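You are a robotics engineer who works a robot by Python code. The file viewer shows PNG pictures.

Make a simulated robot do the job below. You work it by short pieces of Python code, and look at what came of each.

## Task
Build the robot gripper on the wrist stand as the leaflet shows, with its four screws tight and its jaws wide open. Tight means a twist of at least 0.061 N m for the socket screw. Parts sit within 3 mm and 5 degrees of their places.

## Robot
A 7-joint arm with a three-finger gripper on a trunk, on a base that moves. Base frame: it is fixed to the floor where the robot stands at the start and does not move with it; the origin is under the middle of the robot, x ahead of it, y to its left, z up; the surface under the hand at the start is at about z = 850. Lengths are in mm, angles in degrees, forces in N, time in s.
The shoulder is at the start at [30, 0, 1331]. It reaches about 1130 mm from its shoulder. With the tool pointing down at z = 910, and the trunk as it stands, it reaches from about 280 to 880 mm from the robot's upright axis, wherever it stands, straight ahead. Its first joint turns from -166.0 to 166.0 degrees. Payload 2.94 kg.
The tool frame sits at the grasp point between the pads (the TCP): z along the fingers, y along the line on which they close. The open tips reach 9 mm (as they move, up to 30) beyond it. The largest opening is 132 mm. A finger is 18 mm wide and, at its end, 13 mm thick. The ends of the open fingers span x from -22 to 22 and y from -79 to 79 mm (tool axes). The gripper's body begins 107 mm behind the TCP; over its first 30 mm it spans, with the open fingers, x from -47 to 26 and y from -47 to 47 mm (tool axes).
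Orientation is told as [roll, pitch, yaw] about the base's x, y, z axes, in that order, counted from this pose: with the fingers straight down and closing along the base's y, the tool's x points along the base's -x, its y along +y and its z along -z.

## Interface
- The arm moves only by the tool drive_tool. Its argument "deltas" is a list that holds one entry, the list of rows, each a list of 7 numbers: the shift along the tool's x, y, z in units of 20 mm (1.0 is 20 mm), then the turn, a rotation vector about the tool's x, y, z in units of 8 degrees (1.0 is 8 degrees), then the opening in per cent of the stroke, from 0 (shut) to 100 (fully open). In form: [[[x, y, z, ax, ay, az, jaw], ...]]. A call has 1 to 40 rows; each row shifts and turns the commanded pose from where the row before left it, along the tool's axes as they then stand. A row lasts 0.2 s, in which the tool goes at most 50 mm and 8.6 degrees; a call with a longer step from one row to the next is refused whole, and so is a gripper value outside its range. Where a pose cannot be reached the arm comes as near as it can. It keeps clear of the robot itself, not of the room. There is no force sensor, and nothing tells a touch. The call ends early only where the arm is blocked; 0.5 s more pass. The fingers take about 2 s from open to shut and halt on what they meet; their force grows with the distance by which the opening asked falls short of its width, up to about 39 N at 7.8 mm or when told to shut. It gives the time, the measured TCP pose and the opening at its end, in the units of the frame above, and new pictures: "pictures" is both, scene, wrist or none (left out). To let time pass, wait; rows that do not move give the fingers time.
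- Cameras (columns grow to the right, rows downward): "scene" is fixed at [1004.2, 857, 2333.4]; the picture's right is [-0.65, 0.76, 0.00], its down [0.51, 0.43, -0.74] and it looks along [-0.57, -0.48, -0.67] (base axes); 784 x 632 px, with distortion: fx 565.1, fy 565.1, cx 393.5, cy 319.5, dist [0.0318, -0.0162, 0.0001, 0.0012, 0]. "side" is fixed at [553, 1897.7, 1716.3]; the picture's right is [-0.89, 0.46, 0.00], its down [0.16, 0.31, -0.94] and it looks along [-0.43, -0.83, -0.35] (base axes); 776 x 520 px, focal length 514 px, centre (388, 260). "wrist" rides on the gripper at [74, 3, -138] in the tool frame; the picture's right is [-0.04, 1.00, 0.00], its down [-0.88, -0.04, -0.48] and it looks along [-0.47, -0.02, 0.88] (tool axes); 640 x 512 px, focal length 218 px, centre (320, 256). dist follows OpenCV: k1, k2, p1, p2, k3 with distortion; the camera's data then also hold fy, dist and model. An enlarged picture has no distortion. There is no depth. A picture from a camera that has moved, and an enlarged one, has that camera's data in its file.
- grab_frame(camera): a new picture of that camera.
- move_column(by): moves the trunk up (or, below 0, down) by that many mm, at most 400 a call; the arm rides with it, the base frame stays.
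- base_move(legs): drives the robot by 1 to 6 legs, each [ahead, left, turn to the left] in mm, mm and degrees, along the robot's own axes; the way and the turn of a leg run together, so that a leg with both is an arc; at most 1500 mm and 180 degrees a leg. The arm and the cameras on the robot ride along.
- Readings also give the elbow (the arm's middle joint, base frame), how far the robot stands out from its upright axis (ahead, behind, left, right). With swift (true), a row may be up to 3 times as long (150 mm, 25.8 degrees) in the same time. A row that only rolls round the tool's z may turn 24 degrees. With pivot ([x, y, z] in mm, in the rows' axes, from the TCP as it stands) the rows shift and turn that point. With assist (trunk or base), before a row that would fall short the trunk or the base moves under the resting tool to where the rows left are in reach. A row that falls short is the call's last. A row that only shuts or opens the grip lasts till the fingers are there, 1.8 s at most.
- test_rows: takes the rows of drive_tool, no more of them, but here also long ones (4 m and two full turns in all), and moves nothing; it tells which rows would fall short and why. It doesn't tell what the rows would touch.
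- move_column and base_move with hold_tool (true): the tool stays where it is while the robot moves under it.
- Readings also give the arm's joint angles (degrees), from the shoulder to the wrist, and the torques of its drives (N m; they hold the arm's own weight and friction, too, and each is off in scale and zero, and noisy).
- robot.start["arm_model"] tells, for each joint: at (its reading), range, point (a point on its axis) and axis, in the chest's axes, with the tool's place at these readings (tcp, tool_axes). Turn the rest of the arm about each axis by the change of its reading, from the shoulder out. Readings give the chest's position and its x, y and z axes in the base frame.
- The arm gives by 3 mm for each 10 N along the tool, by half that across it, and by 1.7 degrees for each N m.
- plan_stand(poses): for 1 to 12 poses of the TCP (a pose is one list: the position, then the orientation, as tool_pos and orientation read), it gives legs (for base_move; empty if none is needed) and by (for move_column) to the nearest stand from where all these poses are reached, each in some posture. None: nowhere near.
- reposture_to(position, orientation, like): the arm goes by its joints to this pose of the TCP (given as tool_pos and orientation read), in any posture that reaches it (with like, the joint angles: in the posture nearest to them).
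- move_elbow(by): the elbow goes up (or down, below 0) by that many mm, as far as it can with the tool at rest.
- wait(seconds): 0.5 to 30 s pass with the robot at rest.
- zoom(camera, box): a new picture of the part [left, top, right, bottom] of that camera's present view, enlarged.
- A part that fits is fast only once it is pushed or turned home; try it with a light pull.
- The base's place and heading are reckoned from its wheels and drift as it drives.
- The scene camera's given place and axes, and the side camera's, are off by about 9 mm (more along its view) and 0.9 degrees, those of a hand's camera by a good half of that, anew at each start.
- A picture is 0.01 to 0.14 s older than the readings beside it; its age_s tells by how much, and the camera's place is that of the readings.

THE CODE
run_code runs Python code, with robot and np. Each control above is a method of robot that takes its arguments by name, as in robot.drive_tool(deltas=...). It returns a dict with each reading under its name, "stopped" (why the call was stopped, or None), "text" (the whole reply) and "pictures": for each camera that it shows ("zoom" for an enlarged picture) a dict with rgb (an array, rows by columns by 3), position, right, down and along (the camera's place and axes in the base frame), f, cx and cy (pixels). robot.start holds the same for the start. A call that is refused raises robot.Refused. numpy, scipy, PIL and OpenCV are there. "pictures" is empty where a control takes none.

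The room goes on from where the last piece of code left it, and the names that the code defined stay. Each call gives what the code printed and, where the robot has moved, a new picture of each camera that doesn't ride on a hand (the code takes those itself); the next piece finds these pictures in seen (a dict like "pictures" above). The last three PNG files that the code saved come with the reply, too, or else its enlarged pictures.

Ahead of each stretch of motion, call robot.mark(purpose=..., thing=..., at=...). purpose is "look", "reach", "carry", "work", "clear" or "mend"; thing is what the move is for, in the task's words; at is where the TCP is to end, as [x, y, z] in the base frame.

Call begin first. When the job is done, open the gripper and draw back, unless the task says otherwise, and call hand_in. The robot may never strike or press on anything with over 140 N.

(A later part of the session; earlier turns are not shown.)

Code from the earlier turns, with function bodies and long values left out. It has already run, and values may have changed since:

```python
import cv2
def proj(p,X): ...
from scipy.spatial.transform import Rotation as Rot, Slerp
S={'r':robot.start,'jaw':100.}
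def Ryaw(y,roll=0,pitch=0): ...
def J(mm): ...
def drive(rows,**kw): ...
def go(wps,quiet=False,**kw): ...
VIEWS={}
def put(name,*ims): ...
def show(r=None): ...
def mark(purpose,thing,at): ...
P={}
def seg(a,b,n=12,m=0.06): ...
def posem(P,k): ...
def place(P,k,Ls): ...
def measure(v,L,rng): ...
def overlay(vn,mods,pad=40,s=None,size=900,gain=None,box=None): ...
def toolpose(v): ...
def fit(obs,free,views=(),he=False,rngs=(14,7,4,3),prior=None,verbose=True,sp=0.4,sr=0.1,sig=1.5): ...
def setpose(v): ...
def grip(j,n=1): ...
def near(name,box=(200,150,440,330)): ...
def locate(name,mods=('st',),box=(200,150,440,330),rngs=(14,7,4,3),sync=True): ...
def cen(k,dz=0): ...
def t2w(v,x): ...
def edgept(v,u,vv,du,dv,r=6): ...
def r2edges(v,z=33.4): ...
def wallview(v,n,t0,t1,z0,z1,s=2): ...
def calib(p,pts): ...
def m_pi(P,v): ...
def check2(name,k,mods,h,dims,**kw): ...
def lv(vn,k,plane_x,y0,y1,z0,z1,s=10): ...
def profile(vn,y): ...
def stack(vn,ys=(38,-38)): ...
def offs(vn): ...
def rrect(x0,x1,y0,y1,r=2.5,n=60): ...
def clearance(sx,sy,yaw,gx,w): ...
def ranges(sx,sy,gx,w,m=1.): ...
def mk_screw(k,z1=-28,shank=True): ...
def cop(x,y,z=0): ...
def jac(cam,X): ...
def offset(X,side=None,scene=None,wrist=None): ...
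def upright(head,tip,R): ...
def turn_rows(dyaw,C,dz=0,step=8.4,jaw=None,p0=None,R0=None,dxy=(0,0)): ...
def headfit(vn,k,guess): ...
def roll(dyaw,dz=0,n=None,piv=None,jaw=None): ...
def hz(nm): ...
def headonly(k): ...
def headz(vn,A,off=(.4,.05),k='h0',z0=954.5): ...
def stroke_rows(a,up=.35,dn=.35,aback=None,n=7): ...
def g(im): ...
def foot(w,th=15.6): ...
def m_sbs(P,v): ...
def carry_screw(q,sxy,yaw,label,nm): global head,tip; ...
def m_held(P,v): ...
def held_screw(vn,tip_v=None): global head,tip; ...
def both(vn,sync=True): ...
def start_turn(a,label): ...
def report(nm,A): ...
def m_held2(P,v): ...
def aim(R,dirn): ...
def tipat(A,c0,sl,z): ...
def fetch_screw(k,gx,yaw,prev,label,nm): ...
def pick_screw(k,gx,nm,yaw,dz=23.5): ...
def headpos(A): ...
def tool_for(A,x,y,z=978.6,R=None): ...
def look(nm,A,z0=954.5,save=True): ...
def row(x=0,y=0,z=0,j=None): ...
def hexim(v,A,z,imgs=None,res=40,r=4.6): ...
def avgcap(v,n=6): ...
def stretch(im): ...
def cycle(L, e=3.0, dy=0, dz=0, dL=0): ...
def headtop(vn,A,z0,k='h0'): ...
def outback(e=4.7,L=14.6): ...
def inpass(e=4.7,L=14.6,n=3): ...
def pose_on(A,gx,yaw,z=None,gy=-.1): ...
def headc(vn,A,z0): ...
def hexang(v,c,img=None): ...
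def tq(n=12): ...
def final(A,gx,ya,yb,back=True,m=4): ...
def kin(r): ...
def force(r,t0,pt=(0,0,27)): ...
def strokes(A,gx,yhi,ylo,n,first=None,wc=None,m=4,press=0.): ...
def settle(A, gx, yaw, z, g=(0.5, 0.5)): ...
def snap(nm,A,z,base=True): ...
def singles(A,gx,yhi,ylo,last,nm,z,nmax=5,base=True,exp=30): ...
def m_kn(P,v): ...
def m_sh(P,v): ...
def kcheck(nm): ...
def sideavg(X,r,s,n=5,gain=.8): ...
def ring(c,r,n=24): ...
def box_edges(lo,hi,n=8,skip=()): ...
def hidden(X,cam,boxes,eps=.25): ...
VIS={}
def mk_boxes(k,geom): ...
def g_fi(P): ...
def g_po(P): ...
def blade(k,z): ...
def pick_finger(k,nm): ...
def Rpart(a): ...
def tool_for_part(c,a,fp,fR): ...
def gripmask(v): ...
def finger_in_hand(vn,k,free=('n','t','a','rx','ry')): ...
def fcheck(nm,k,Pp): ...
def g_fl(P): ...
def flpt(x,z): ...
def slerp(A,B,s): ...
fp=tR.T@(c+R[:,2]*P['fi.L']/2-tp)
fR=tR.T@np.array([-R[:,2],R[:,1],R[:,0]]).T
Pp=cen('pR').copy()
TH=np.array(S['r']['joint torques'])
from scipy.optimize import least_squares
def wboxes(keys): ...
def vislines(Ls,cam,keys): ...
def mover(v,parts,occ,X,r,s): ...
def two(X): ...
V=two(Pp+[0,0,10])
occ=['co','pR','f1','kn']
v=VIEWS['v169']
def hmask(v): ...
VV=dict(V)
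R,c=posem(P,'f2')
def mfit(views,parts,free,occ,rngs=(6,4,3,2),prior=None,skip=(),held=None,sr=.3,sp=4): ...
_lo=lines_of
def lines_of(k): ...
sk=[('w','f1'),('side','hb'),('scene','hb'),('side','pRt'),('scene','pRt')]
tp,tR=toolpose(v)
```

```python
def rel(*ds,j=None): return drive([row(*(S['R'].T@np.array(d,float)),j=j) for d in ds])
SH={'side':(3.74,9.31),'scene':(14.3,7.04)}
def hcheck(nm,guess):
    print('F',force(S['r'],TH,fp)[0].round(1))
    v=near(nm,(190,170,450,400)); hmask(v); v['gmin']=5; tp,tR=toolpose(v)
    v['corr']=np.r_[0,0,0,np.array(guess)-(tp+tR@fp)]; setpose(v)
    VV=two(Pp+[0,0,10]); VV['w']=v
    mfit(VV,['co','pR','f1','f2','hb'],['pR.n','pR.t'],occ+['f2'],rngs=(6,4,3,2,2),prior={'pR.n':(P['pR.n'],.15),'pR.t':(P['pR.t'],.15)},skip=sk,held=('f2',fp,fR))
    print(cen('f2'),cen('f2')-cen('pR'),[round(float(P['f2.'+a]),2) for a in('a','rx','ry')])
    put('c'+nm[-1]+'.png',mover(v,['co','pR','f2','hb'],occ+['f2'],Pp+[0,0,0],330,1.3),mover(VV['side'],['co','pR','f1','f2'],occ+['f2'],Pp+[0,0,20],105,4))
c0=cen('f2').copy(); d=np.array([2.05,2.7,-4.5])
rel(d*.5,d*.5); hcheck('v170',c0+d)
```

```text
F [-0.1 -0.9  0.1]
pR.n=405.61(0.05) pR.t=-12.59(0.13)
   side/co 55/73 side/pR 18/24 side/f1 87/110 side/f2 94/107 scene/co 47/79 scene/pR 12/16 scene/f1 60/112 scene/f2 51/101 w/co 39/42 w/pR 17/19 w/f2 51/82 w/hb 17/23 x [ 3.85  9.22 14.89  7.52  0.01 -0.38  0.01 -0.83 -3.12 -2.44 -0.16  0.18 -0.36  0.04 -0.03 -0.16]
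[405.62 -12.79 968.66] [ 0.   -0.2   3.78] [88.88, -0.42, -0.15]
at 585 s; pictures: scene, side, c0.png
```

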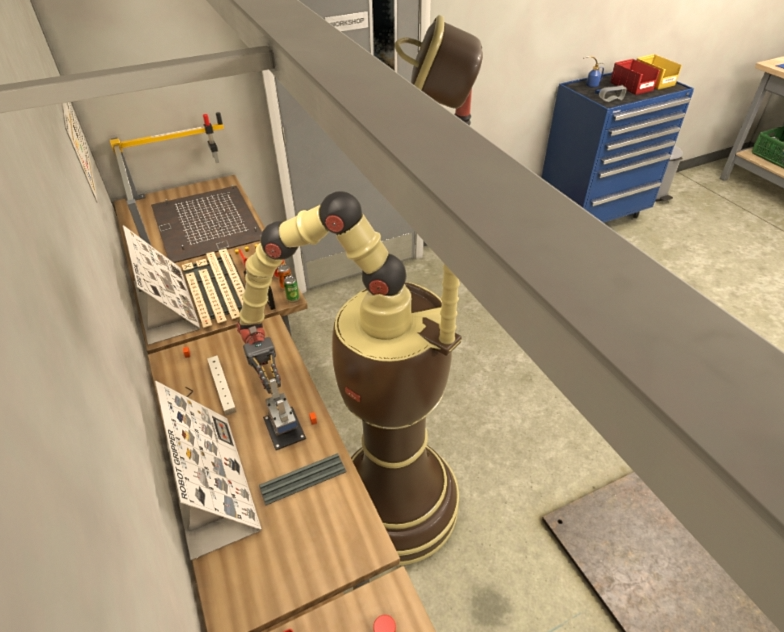

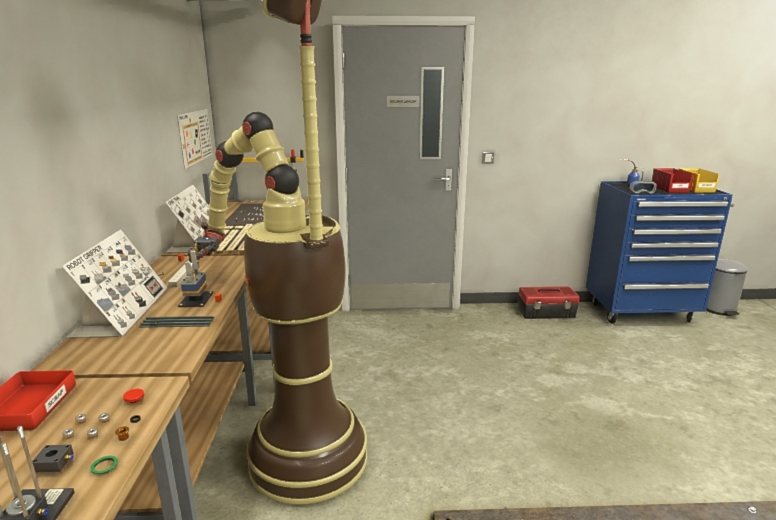

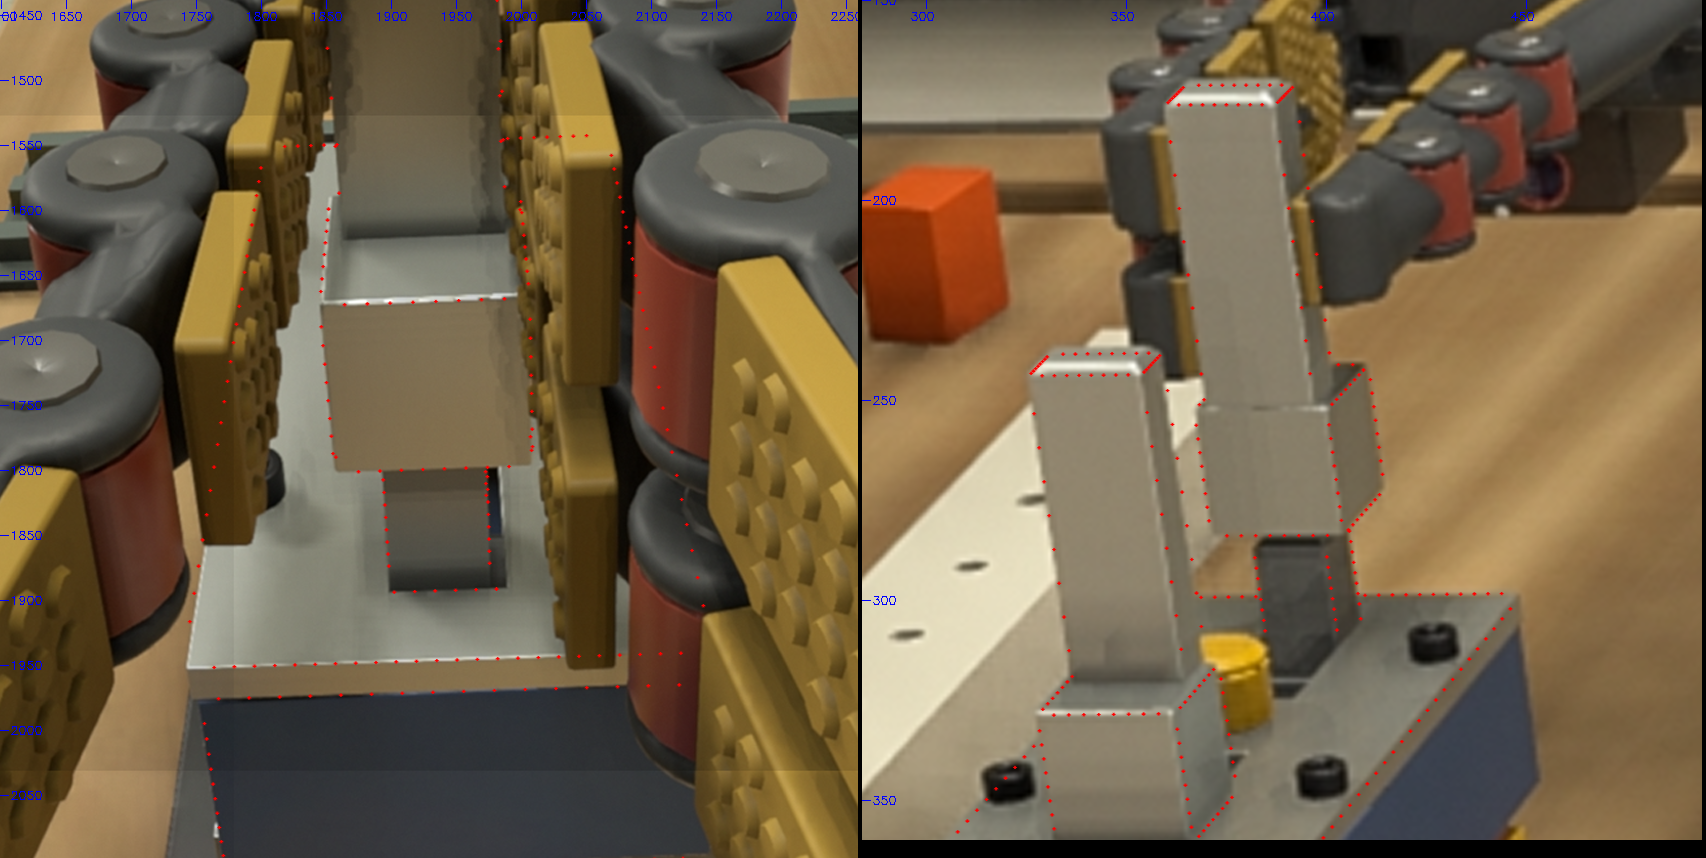

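```python
c0=cen('f2').copy()
rel([0,.2,-3],[0,0,-5]); F=force(S['r'],TH,fp)[0]; print('F',F.round(1)); d=np.array([0,.2,-8.])
if abs(F[2])<6:
    rel([0,0,-6],[0,0,-5]); d[2]-=11
hcheck('v171',c0+d)
```

```text
F [-0.1 -0.9  0.3]
F [-0.2 -0.5  0.2]
pR.n=405.61(0.15) pR.t=-12.59(0.15)
   side/co 44/68 side/pR 0/0 side/f1 87/113 side/f2 79/103 scene/co 45/78 scene/pR 0/0 scene/f1 59/110 scene/f2 56/97 w/co 23/30 w/pR 0/0 w/f2 55/80 w/hb 19/24 x [ 3.94  8.76 15.18  7.65  0.   -0.21  0.12  0.47 -1.96 -0.68 -0.15  0.05 -0.31  0.19  0.06 -0.03]
[406.21 -11.88 950.02] [  0.6    0.71 -14.86] [89.04, -0.1, -0.23]
at 586 s; pictures: scene, side, c1.png
```

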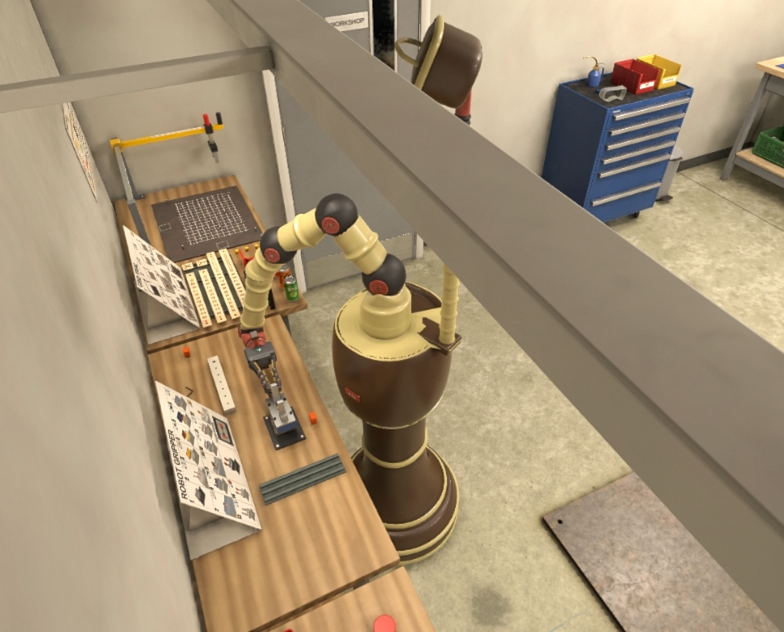

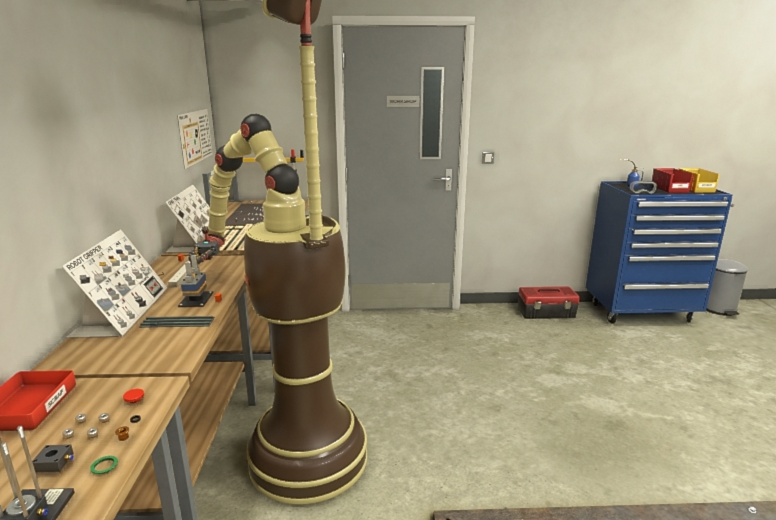

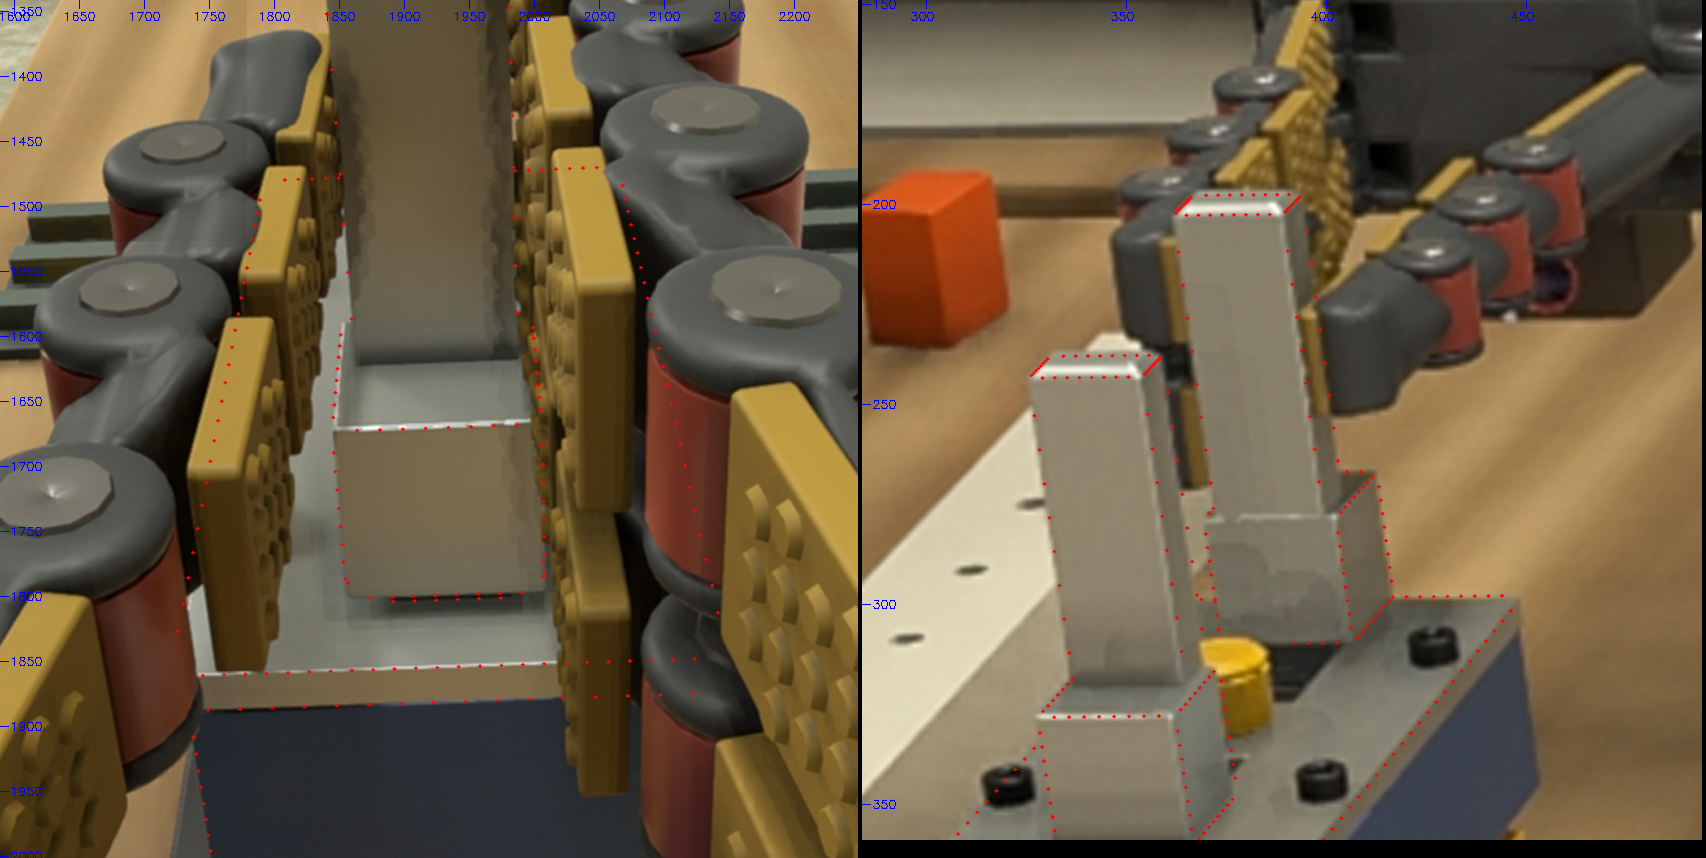

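```python
mark('work','metal finger',[405,-32.5,997])
c0=cen('f2').copy()
rel([-.2,-.3,-2.6]); hcheck('v172',c0+[-.2,-.3,-1.8])
c0=cen('f2').copy()
rel([0,0,-2.8]); hcheck('v173',c0+[0,0,-.3])
```

```text
F [-0.3 -1.3 -4.3]
pR.n=405.61(0.15) pR.t=-12.59(0.15)
   side/co 50/67 side/pR 0/0 side/f1 90/115 side/f2 67/98 scene/co 44/75 scene/pR 0/0 scene/f1 58/112 scene/f2 51/99 w/co 23/24 w/pR 0/0 w/f2 56/79 w/hb 16/22 x [ 3.81  9.33 15.13  7.64 -0.12 -0.16  0.08  1.05 -2.04 -0.04 -0.12  0.05 -0.24  0.12  0.03 -0.03]
[405.77 -12.03 948.02] [  0.16   0.56 -16.85] [89.04, -0.1, -0.31]
F [ -0.9  -0.2 -12.7]
pR.n=405.61(0.15) pR.t=-12.59(0.15)
   side/co 48/67 side/pR 0/0 side/f1 87/111 side/f2 76/97 scene/co 47/75 scene/pR 0/0 scene/f1 55/110 scene/f2 53/101 w/co 23/25 w/pR 0/0 w/f2 59/81 w/hb 18/22 x [ 3.82  9.33 15.07  7.57 -0.04 -0.14  0.07  1.22 -1.96  0.02 -0.15  0.05 -0.24  0.13  0.07 -0.03]
[405.9  -11.95 948.13] [  0.29   0.64 -16.75] [89.03, -0.19, -0.54]
at 587 s; pictures: scene, side, c2.png, c3.png
```

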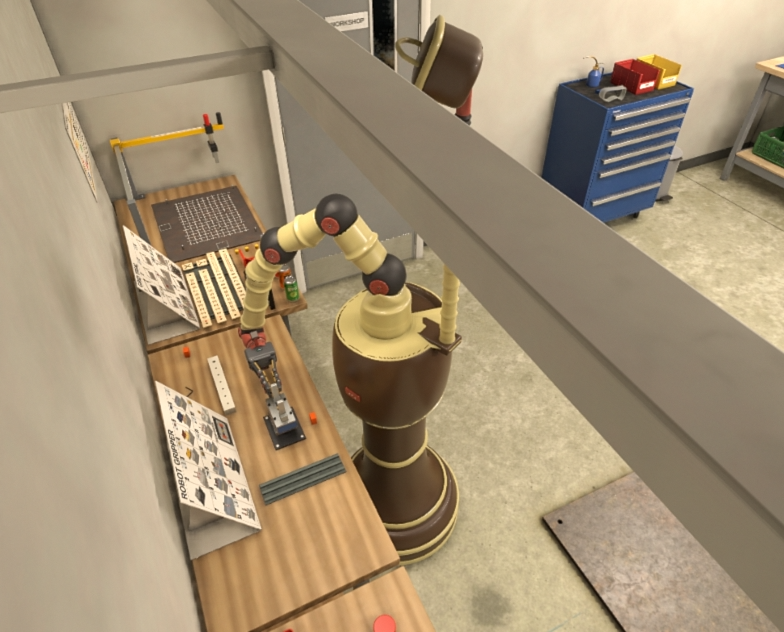

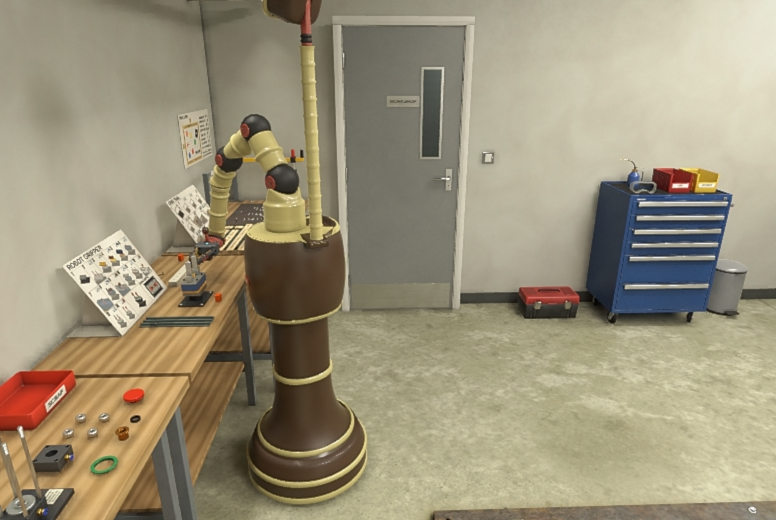

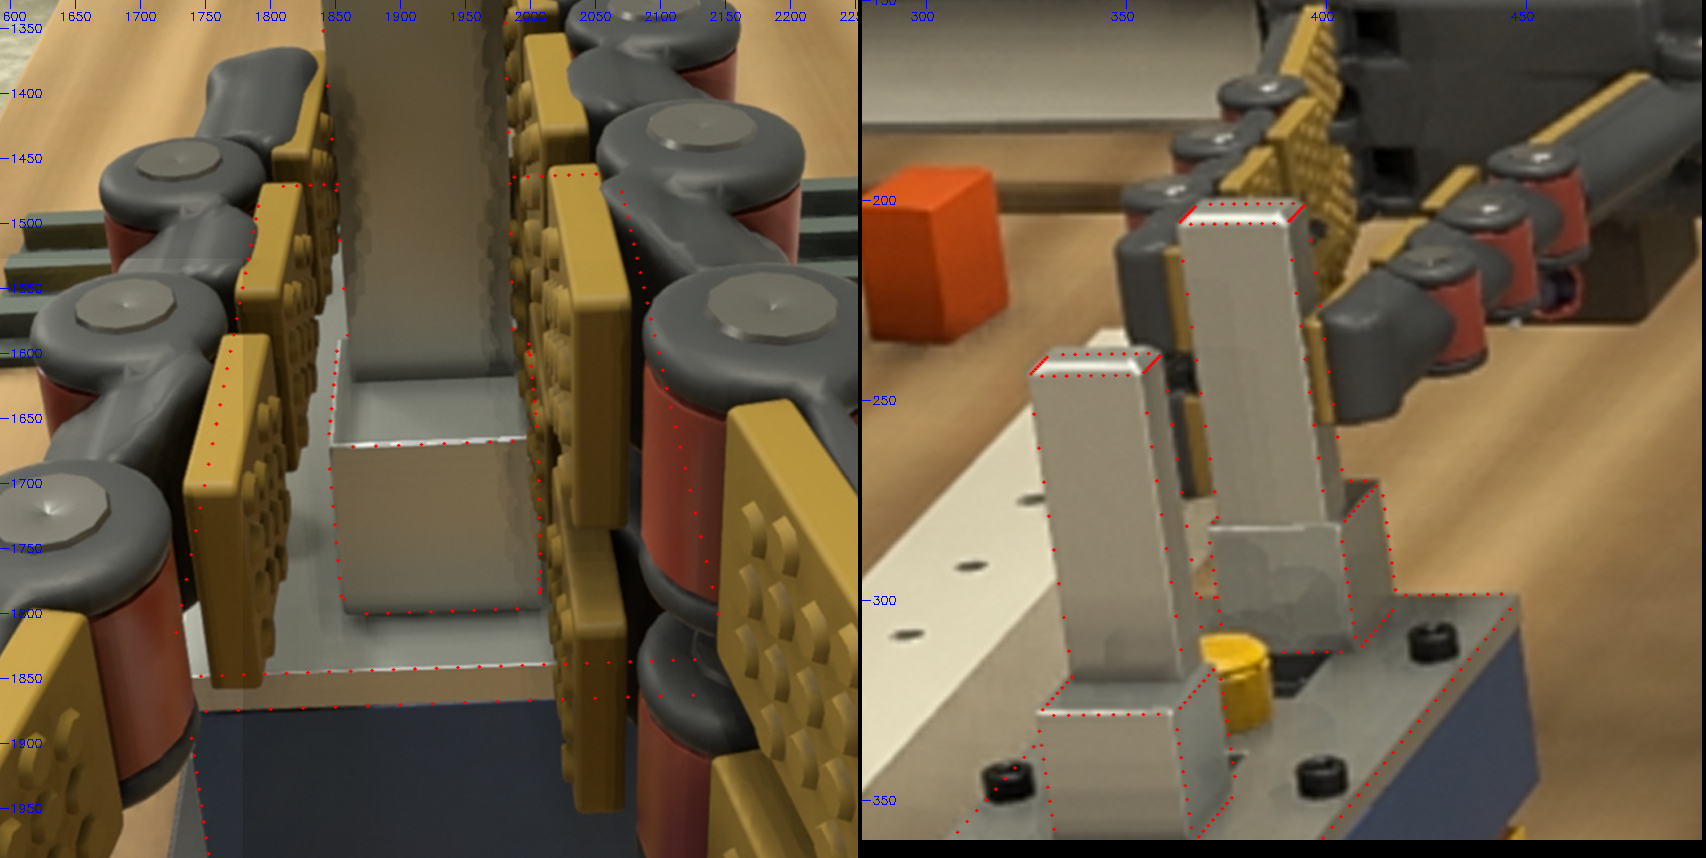

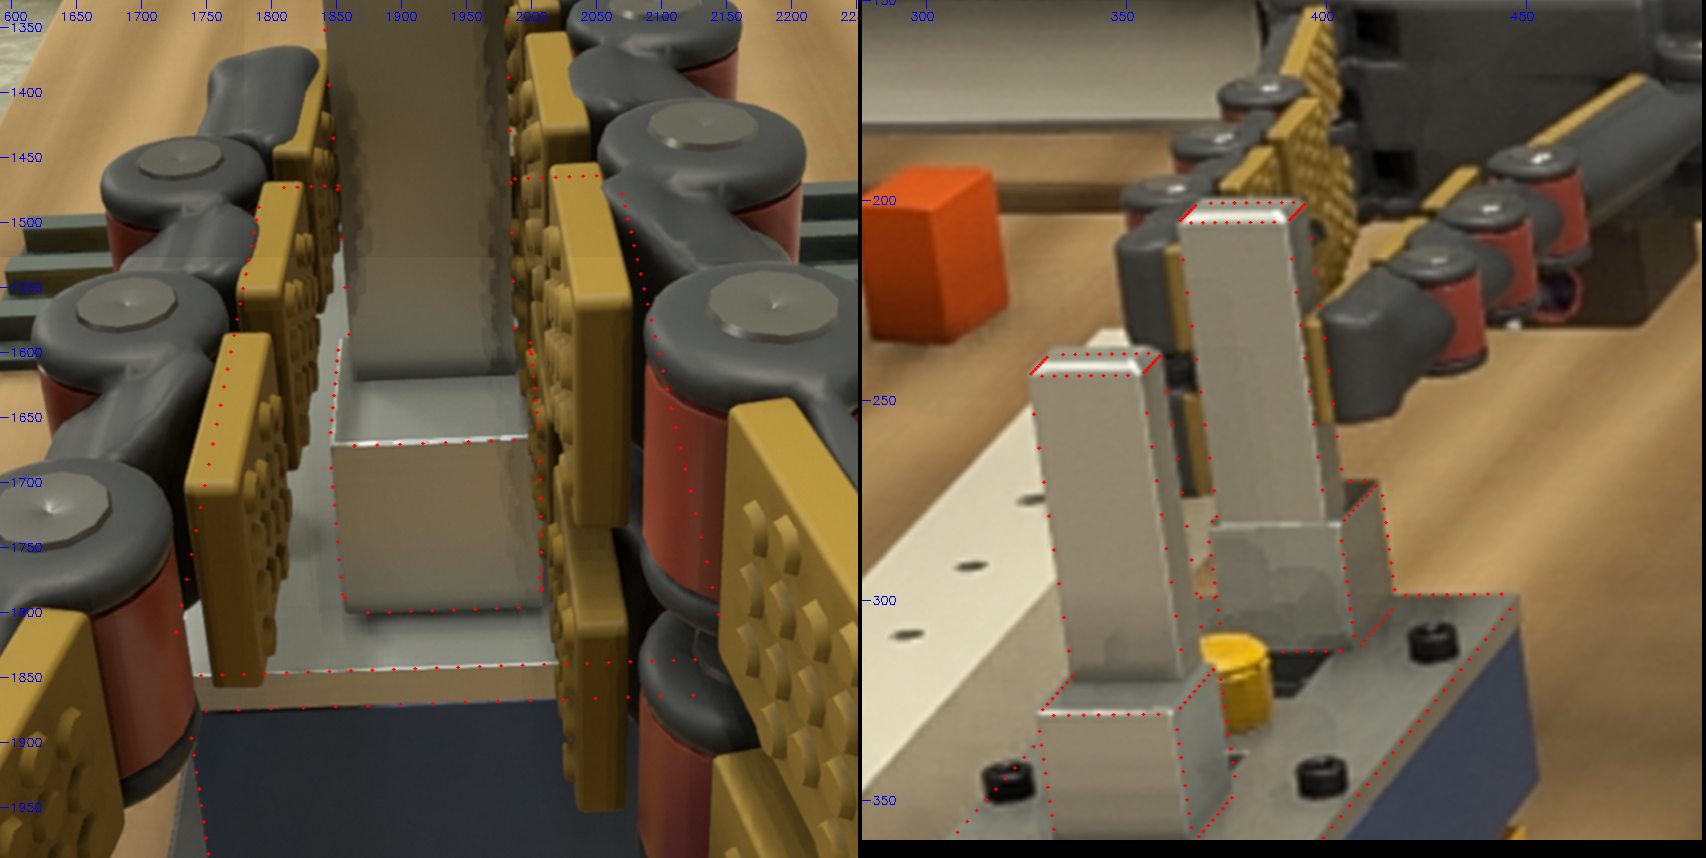

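```python
c0=cen('f2').copy()
rel([0,0,-1.6]); print('F',force(S['r'],TH,fp)[0].round(1))
rel([0,0,5],[0,0,3.6]); hcheck('v174',c0+[0,0,.8])
```

```text
F [  0.4   1.7 -20.6]
F [-0.9 -0.8  0.7]
pR.n=405.61(0.15) pR.t=-12.59(0.15)
   side/co 55/69 side/pR 0/0 side/f1 90/112 side/f2 71/104 scene/co 48/78 scene/pR 0/0 scene/f1 57/111 scene/f2 55/103 w/co 34/34 w/pR 0/0 w/f2 56/83 w/hb 19/23 x [ 3.91  9.03 15.06  7.63 -0.04 -0.15  0.03  1.35 -2.28 -1.98 -0.19  0.02 -0.32  0.07  0.04 -0.02]
[405.42 -11.65 951.46] [ -0.19   0.94 -13.41] [89.05, -0.07, -0.17]
at 589 s; pictures: scene, side, c4.png
```

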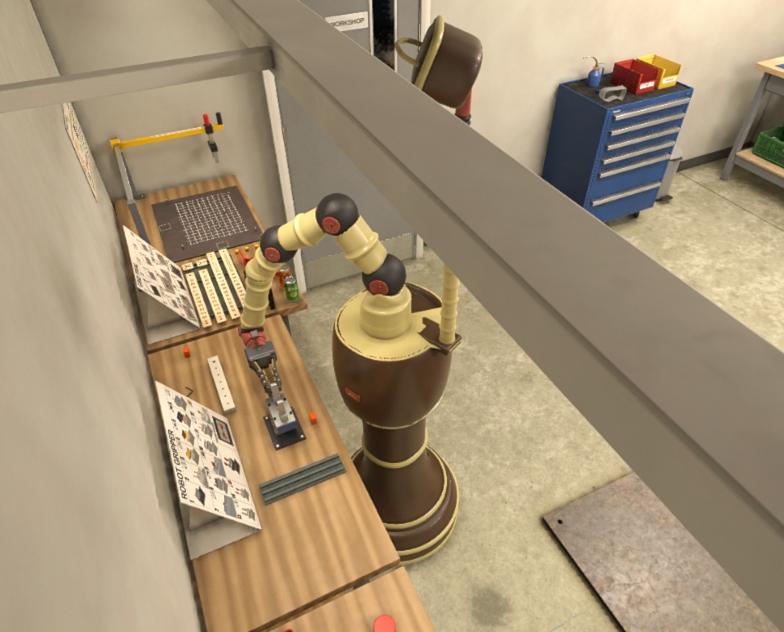

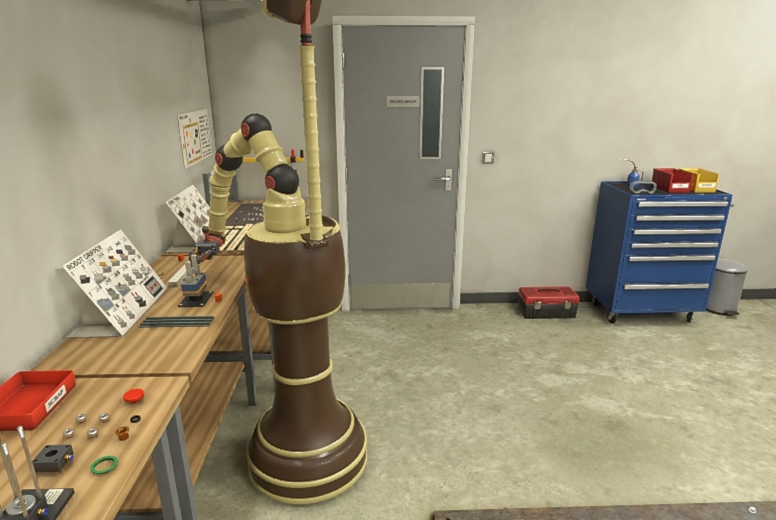

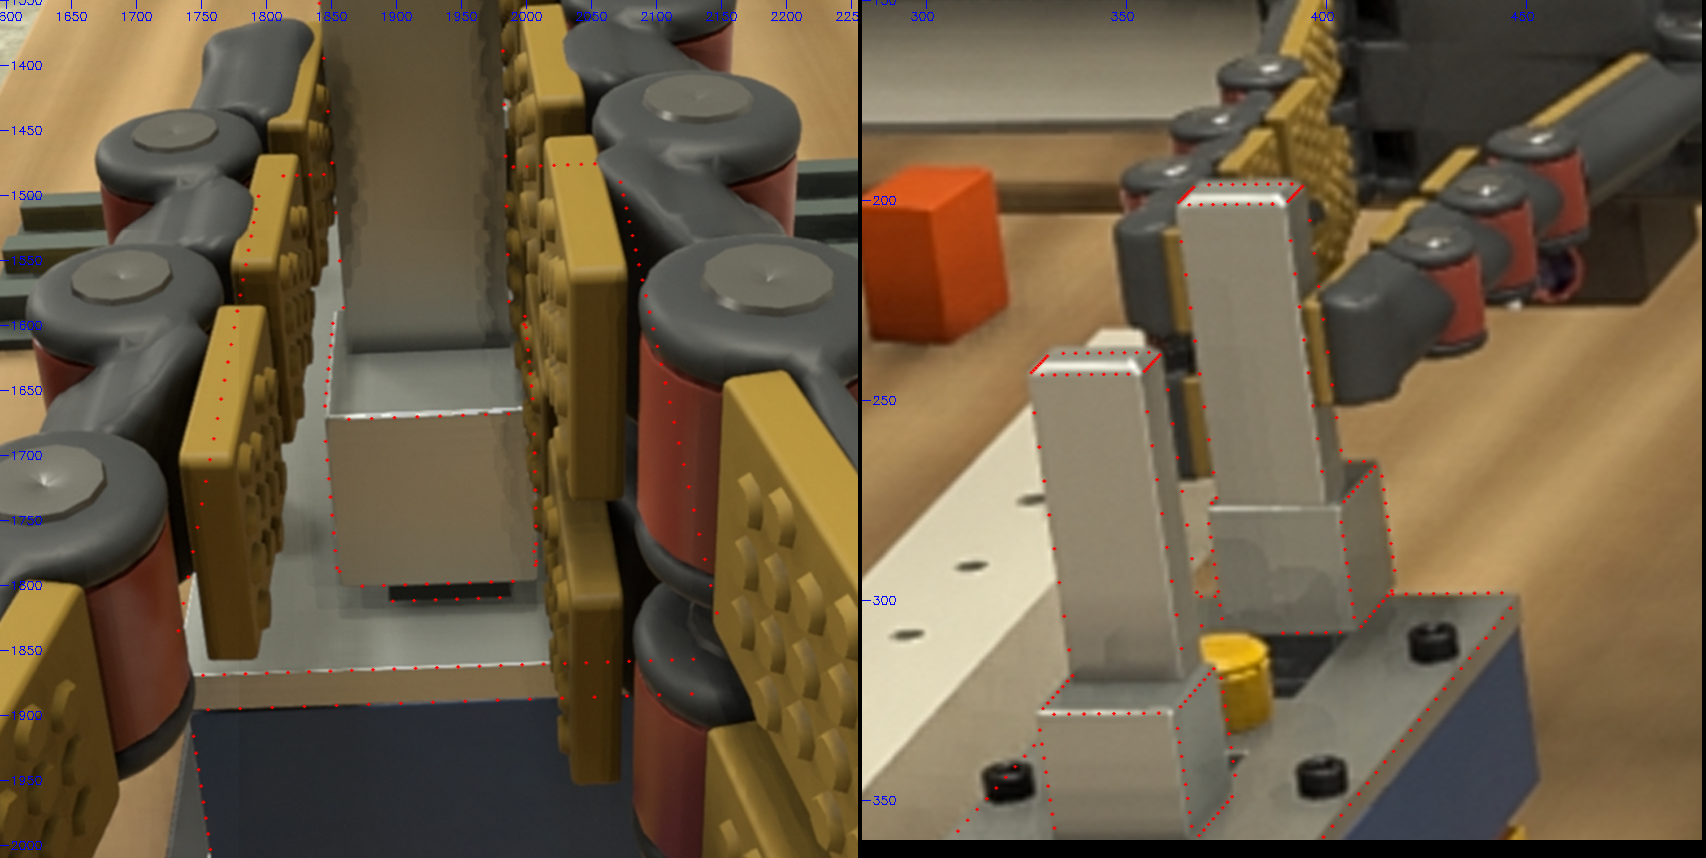

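```python
c0=cen('f2').copy()
rel([0,-.6,-5],[0,0,-5],[0,0,-3.4]); hcheck('v175',[405.6,-12.2,948.0]); show()
```

```text
F [  1.9  -2.9 -30.5]
pR.n=405.61(0.15) pR.t=-12.59(0.15)
   side/co 55/68 side/pR 0/0 side/f1 91/112 side/f2 86/100 scene/co 46/76 scene/pR 0/0 scene/f1 58/109 scene/f2 48/95 w/co 22/24 w/pR 0/0 w/f2 55/91 w/hb 13/23 x [ 3.85  9.07 15.08  7.7  -0.13 -0.14  0.06  0.35 -2.67 -1.55 -0.11  0.03 -0.28  0.08 -0.01 -0.06]
[405.63 -11.97 947.18] [  0.02   0.62 -17.7 ] [88.98, -0.22, -1.51]
t 589.5 B [404.9 -30.6 997.4] ori [171.2  88.8  79.8] w 17.9 stop None q [64.2, 37.2, 77.9, 47.4, 52.9, 101.9, 13.6] tq [3.18, -21.34, -12.43, -7.21, -0.81, -6.6, -0.23]
at 589 s; pictures: scene, side, c5.png
```

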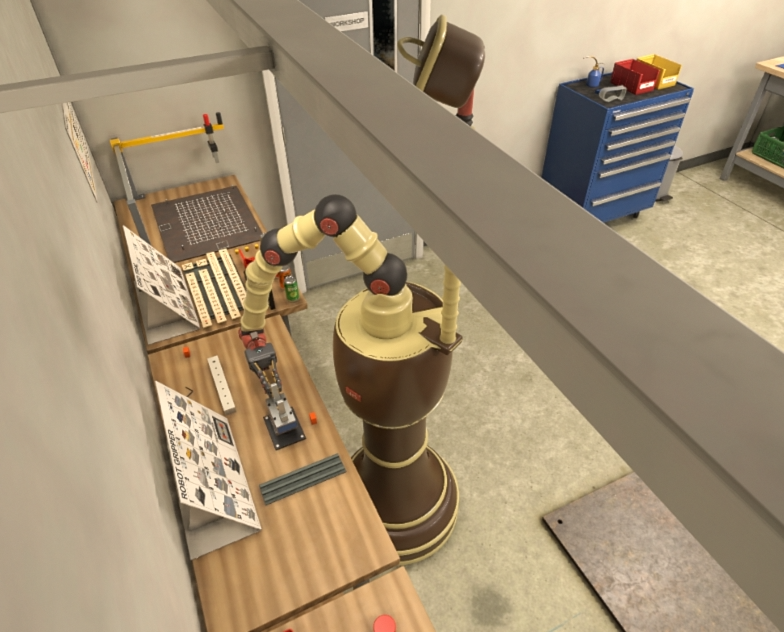

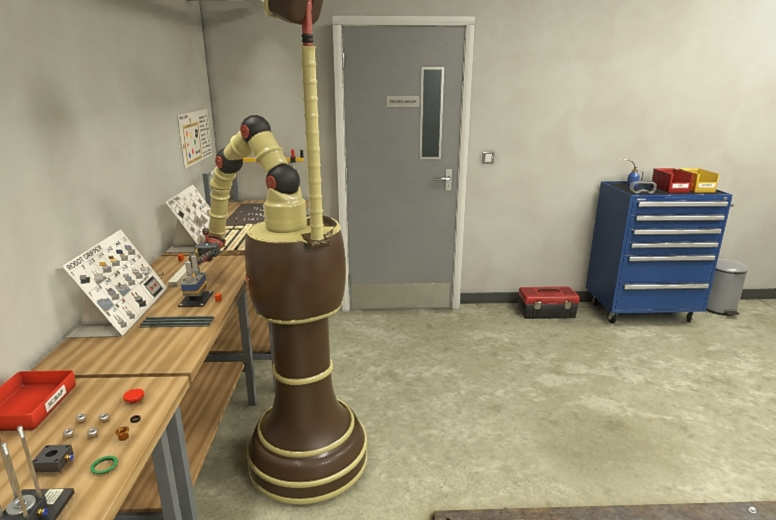

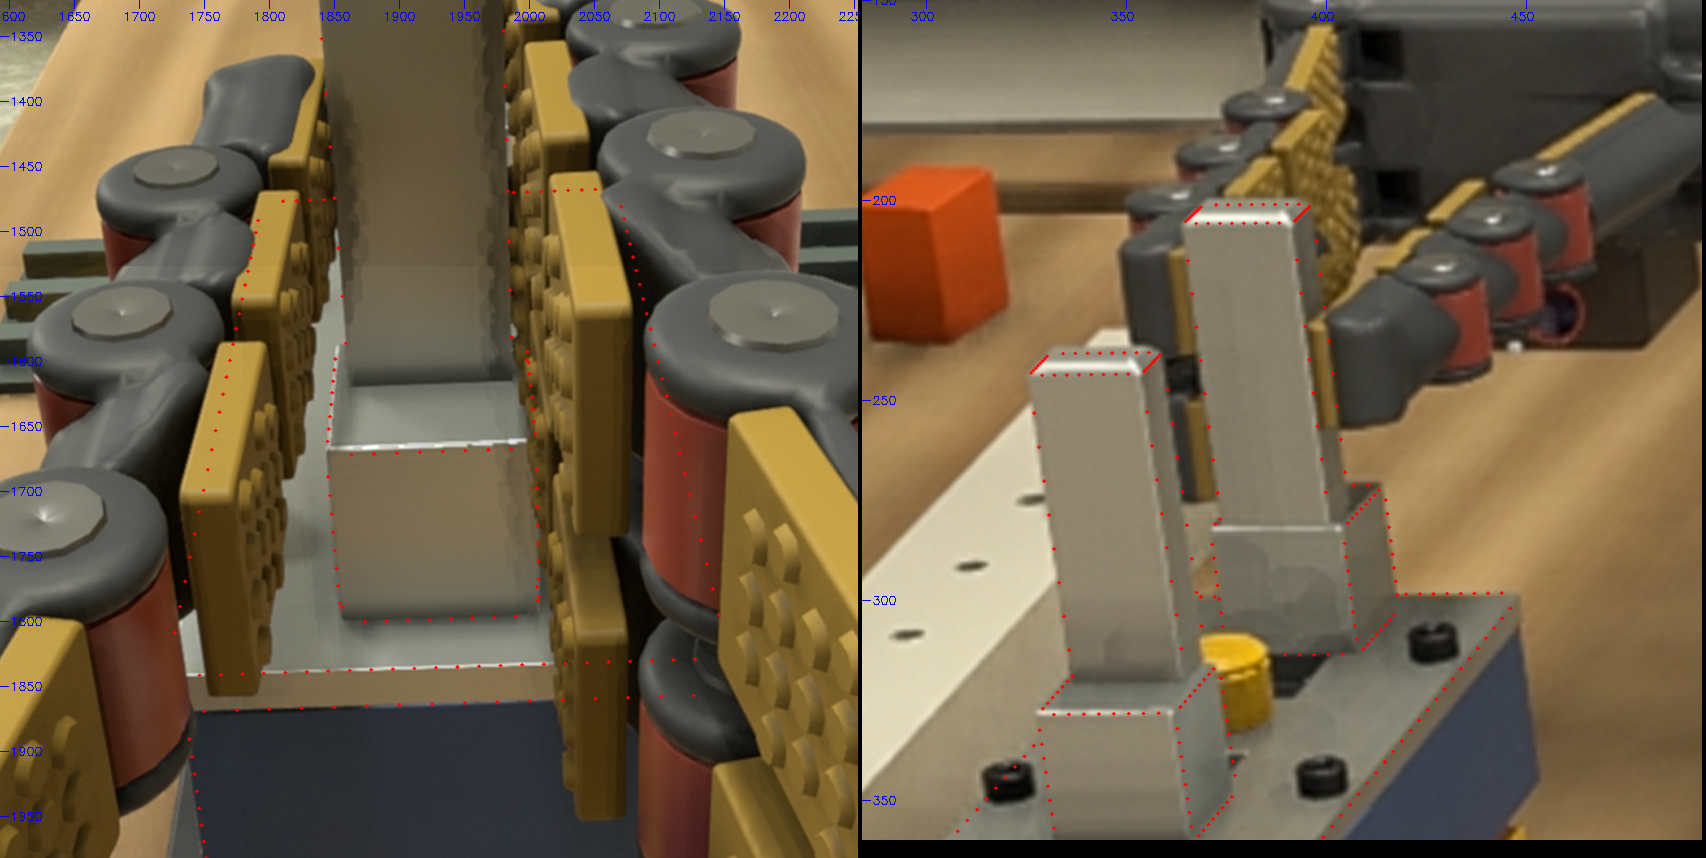

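```python
rel([0,0,5],[0,0,5],[0,0,2.8]); hcheck('v176',[405.6,-12.2,949.5]); show()
```

```text
F [-1.2 -2.1  1.2]
pR.n=405.61(0.15) pR.t=-12.59(0.15)
   side/co 47/68 side/pR 0/0 side/f1 82/116 side/f2 82/103 scene/co 45/79 scene/pR 0/0 scene/f1 56/107 scene/f2 62/101 w/co 28/30 w/pR 0/0 w/f2 60/95 w/hb 19/24 x [ 3.99  8.58 15.21  7.69 -0.12 -0.1   0.04  1.08 -1.98 -0.68  0.14 -0.05 -0.13 -0.02 -0.1   0.03]
[406.25 -12.32 950.67] [  0.64   0.27 -14.2 ] [88.86, 0.01, 0.04]
t 590.4 B [ 405.   -30.6 1000.3] ori [ 19.4  89.7 -72. ] w 17.9 stop None q [64.4, 34.5, 78.7, 49.2, 52.5, 100.5, 13.5] tq [3.3, -29.85, -15.99, -5.33, 0.47, 2.55, -0.19]
at 590 s; pictures: scene, side, c6.png
```

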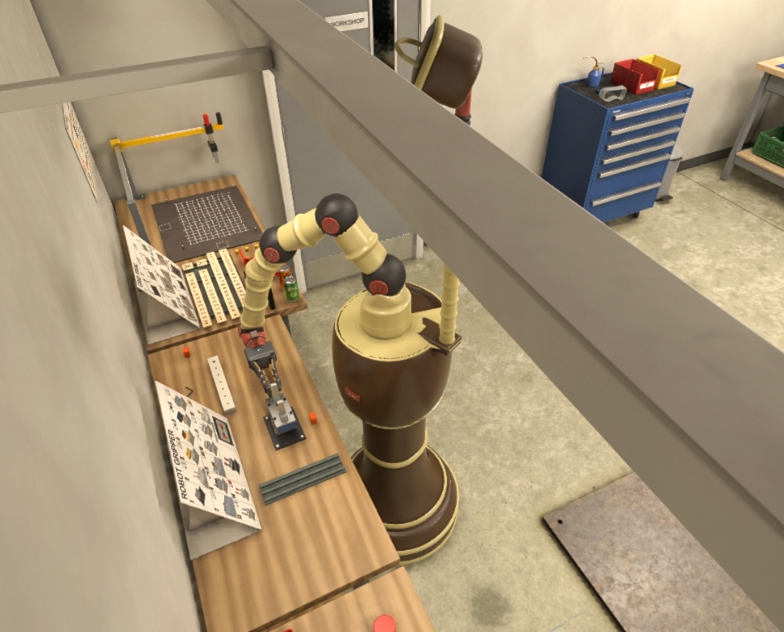

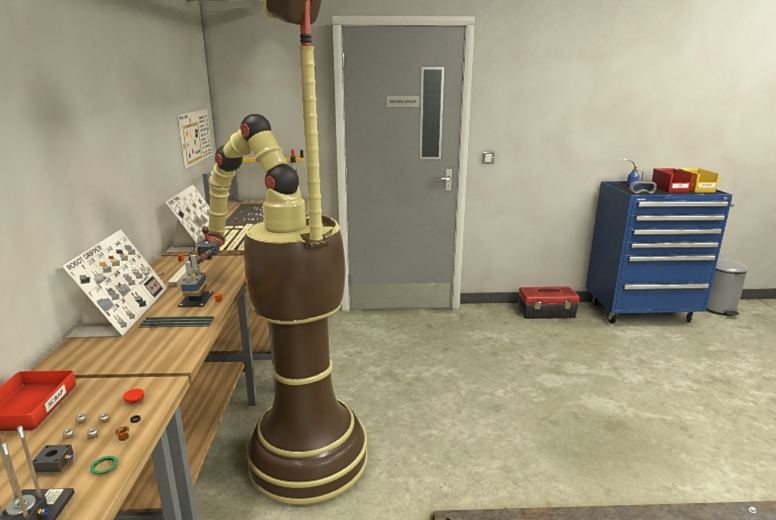

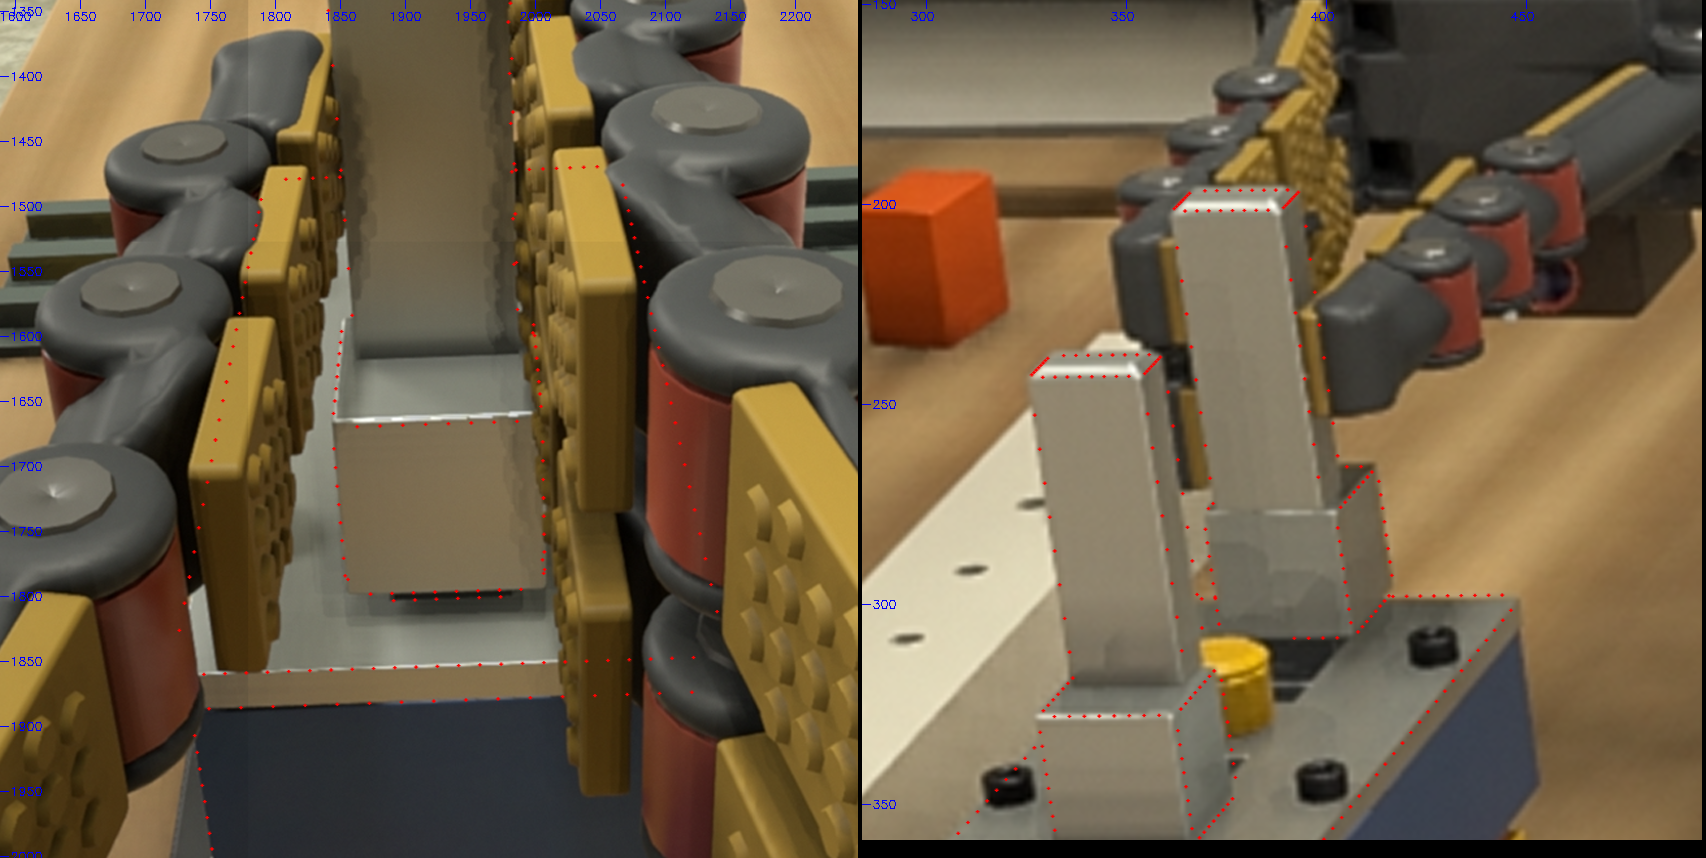

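```python
rel([-.4,-.6,-3.1]); grip(J(30))
p=np.array([405.3,-33.3,997.0]); S['p']=p; Rh=S['R'].copy(); Rv=Ryaw(-1.0)
P.update({'f2.n':405.8,'f2.t':-12.6,'f2.z':948.0,'f2.a':89.,'f2.rx':0,'f2.ry':0})
h=blade('f2',77.8)+[0,0,42]
mark('reach','metal finger',h-[0,0,35])
go([(p+[0,-22,25],Rh,14),(np.array([405,-50,1075.]),slerp(Rh,Rv,.4),20),(h+[0,-4,10],Rv,20),(h,Rv,10)],blend=14,jaw=J(24),jaw_at=.4)
T2=np.array(S['r']['joint torques'])
v=locate('v177',('co','sb'),box=(170,110,470,330)); v['gmin']=4; VIS.clear()
fit([('v177','f1'),('v177','f2')],['f1.n','f1.t','f2.n','f2.t','f2.a','f1.a'],rngs=(10,6,4,3),sig=.8)
put('d1.png',overlay('v177',['f1','f2','co'],pad=40,size=1000))
```

```text
t 591.8 B [404.7 -31.5 998.4] ori [ 47.7  89.7 -43.6] w 30.0 stop None q [64.5, 35.4, 78.4, 48.7, 52.4, 100.6, 13.4] tq [2.19, -30.26, -15.03, -4.63, 0.68, 2.11, -0.16]
t 596.8 B [ 405.5   -3.  1069.1] ori [ 0.   0.  -1.2] w 24.1 stop None q [26.9, -35.9, 91.0, 84.5, 0.0, 40.4, -1.4] tq [3.08, -15.23, -22.06, -11.18, 0.13, -0.27, -0.16]
  err [-0.44  3.59  1.3 ] rows 21
v177 tool [ 405.81   -2.89 1070.27] [-0.01  0.13 -1.16] corr [-0.01  0.13  0.04  0.35  0.12  1.17] ['co 100 pts 0.32', 'sb 60 pts 0.23']
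f1.n=407.35(0.03) f1.t=70.96(0.03) f2.n=405.28(0.03) f2.t=-12.62(0.02) f2.a=88.76(0.15) f1.a=-91.13(0.16)
   v177/f1:100/109,0.47 v177/f2:104/115,0.40
at 597 s; pictures: scene, side, d1.png
```

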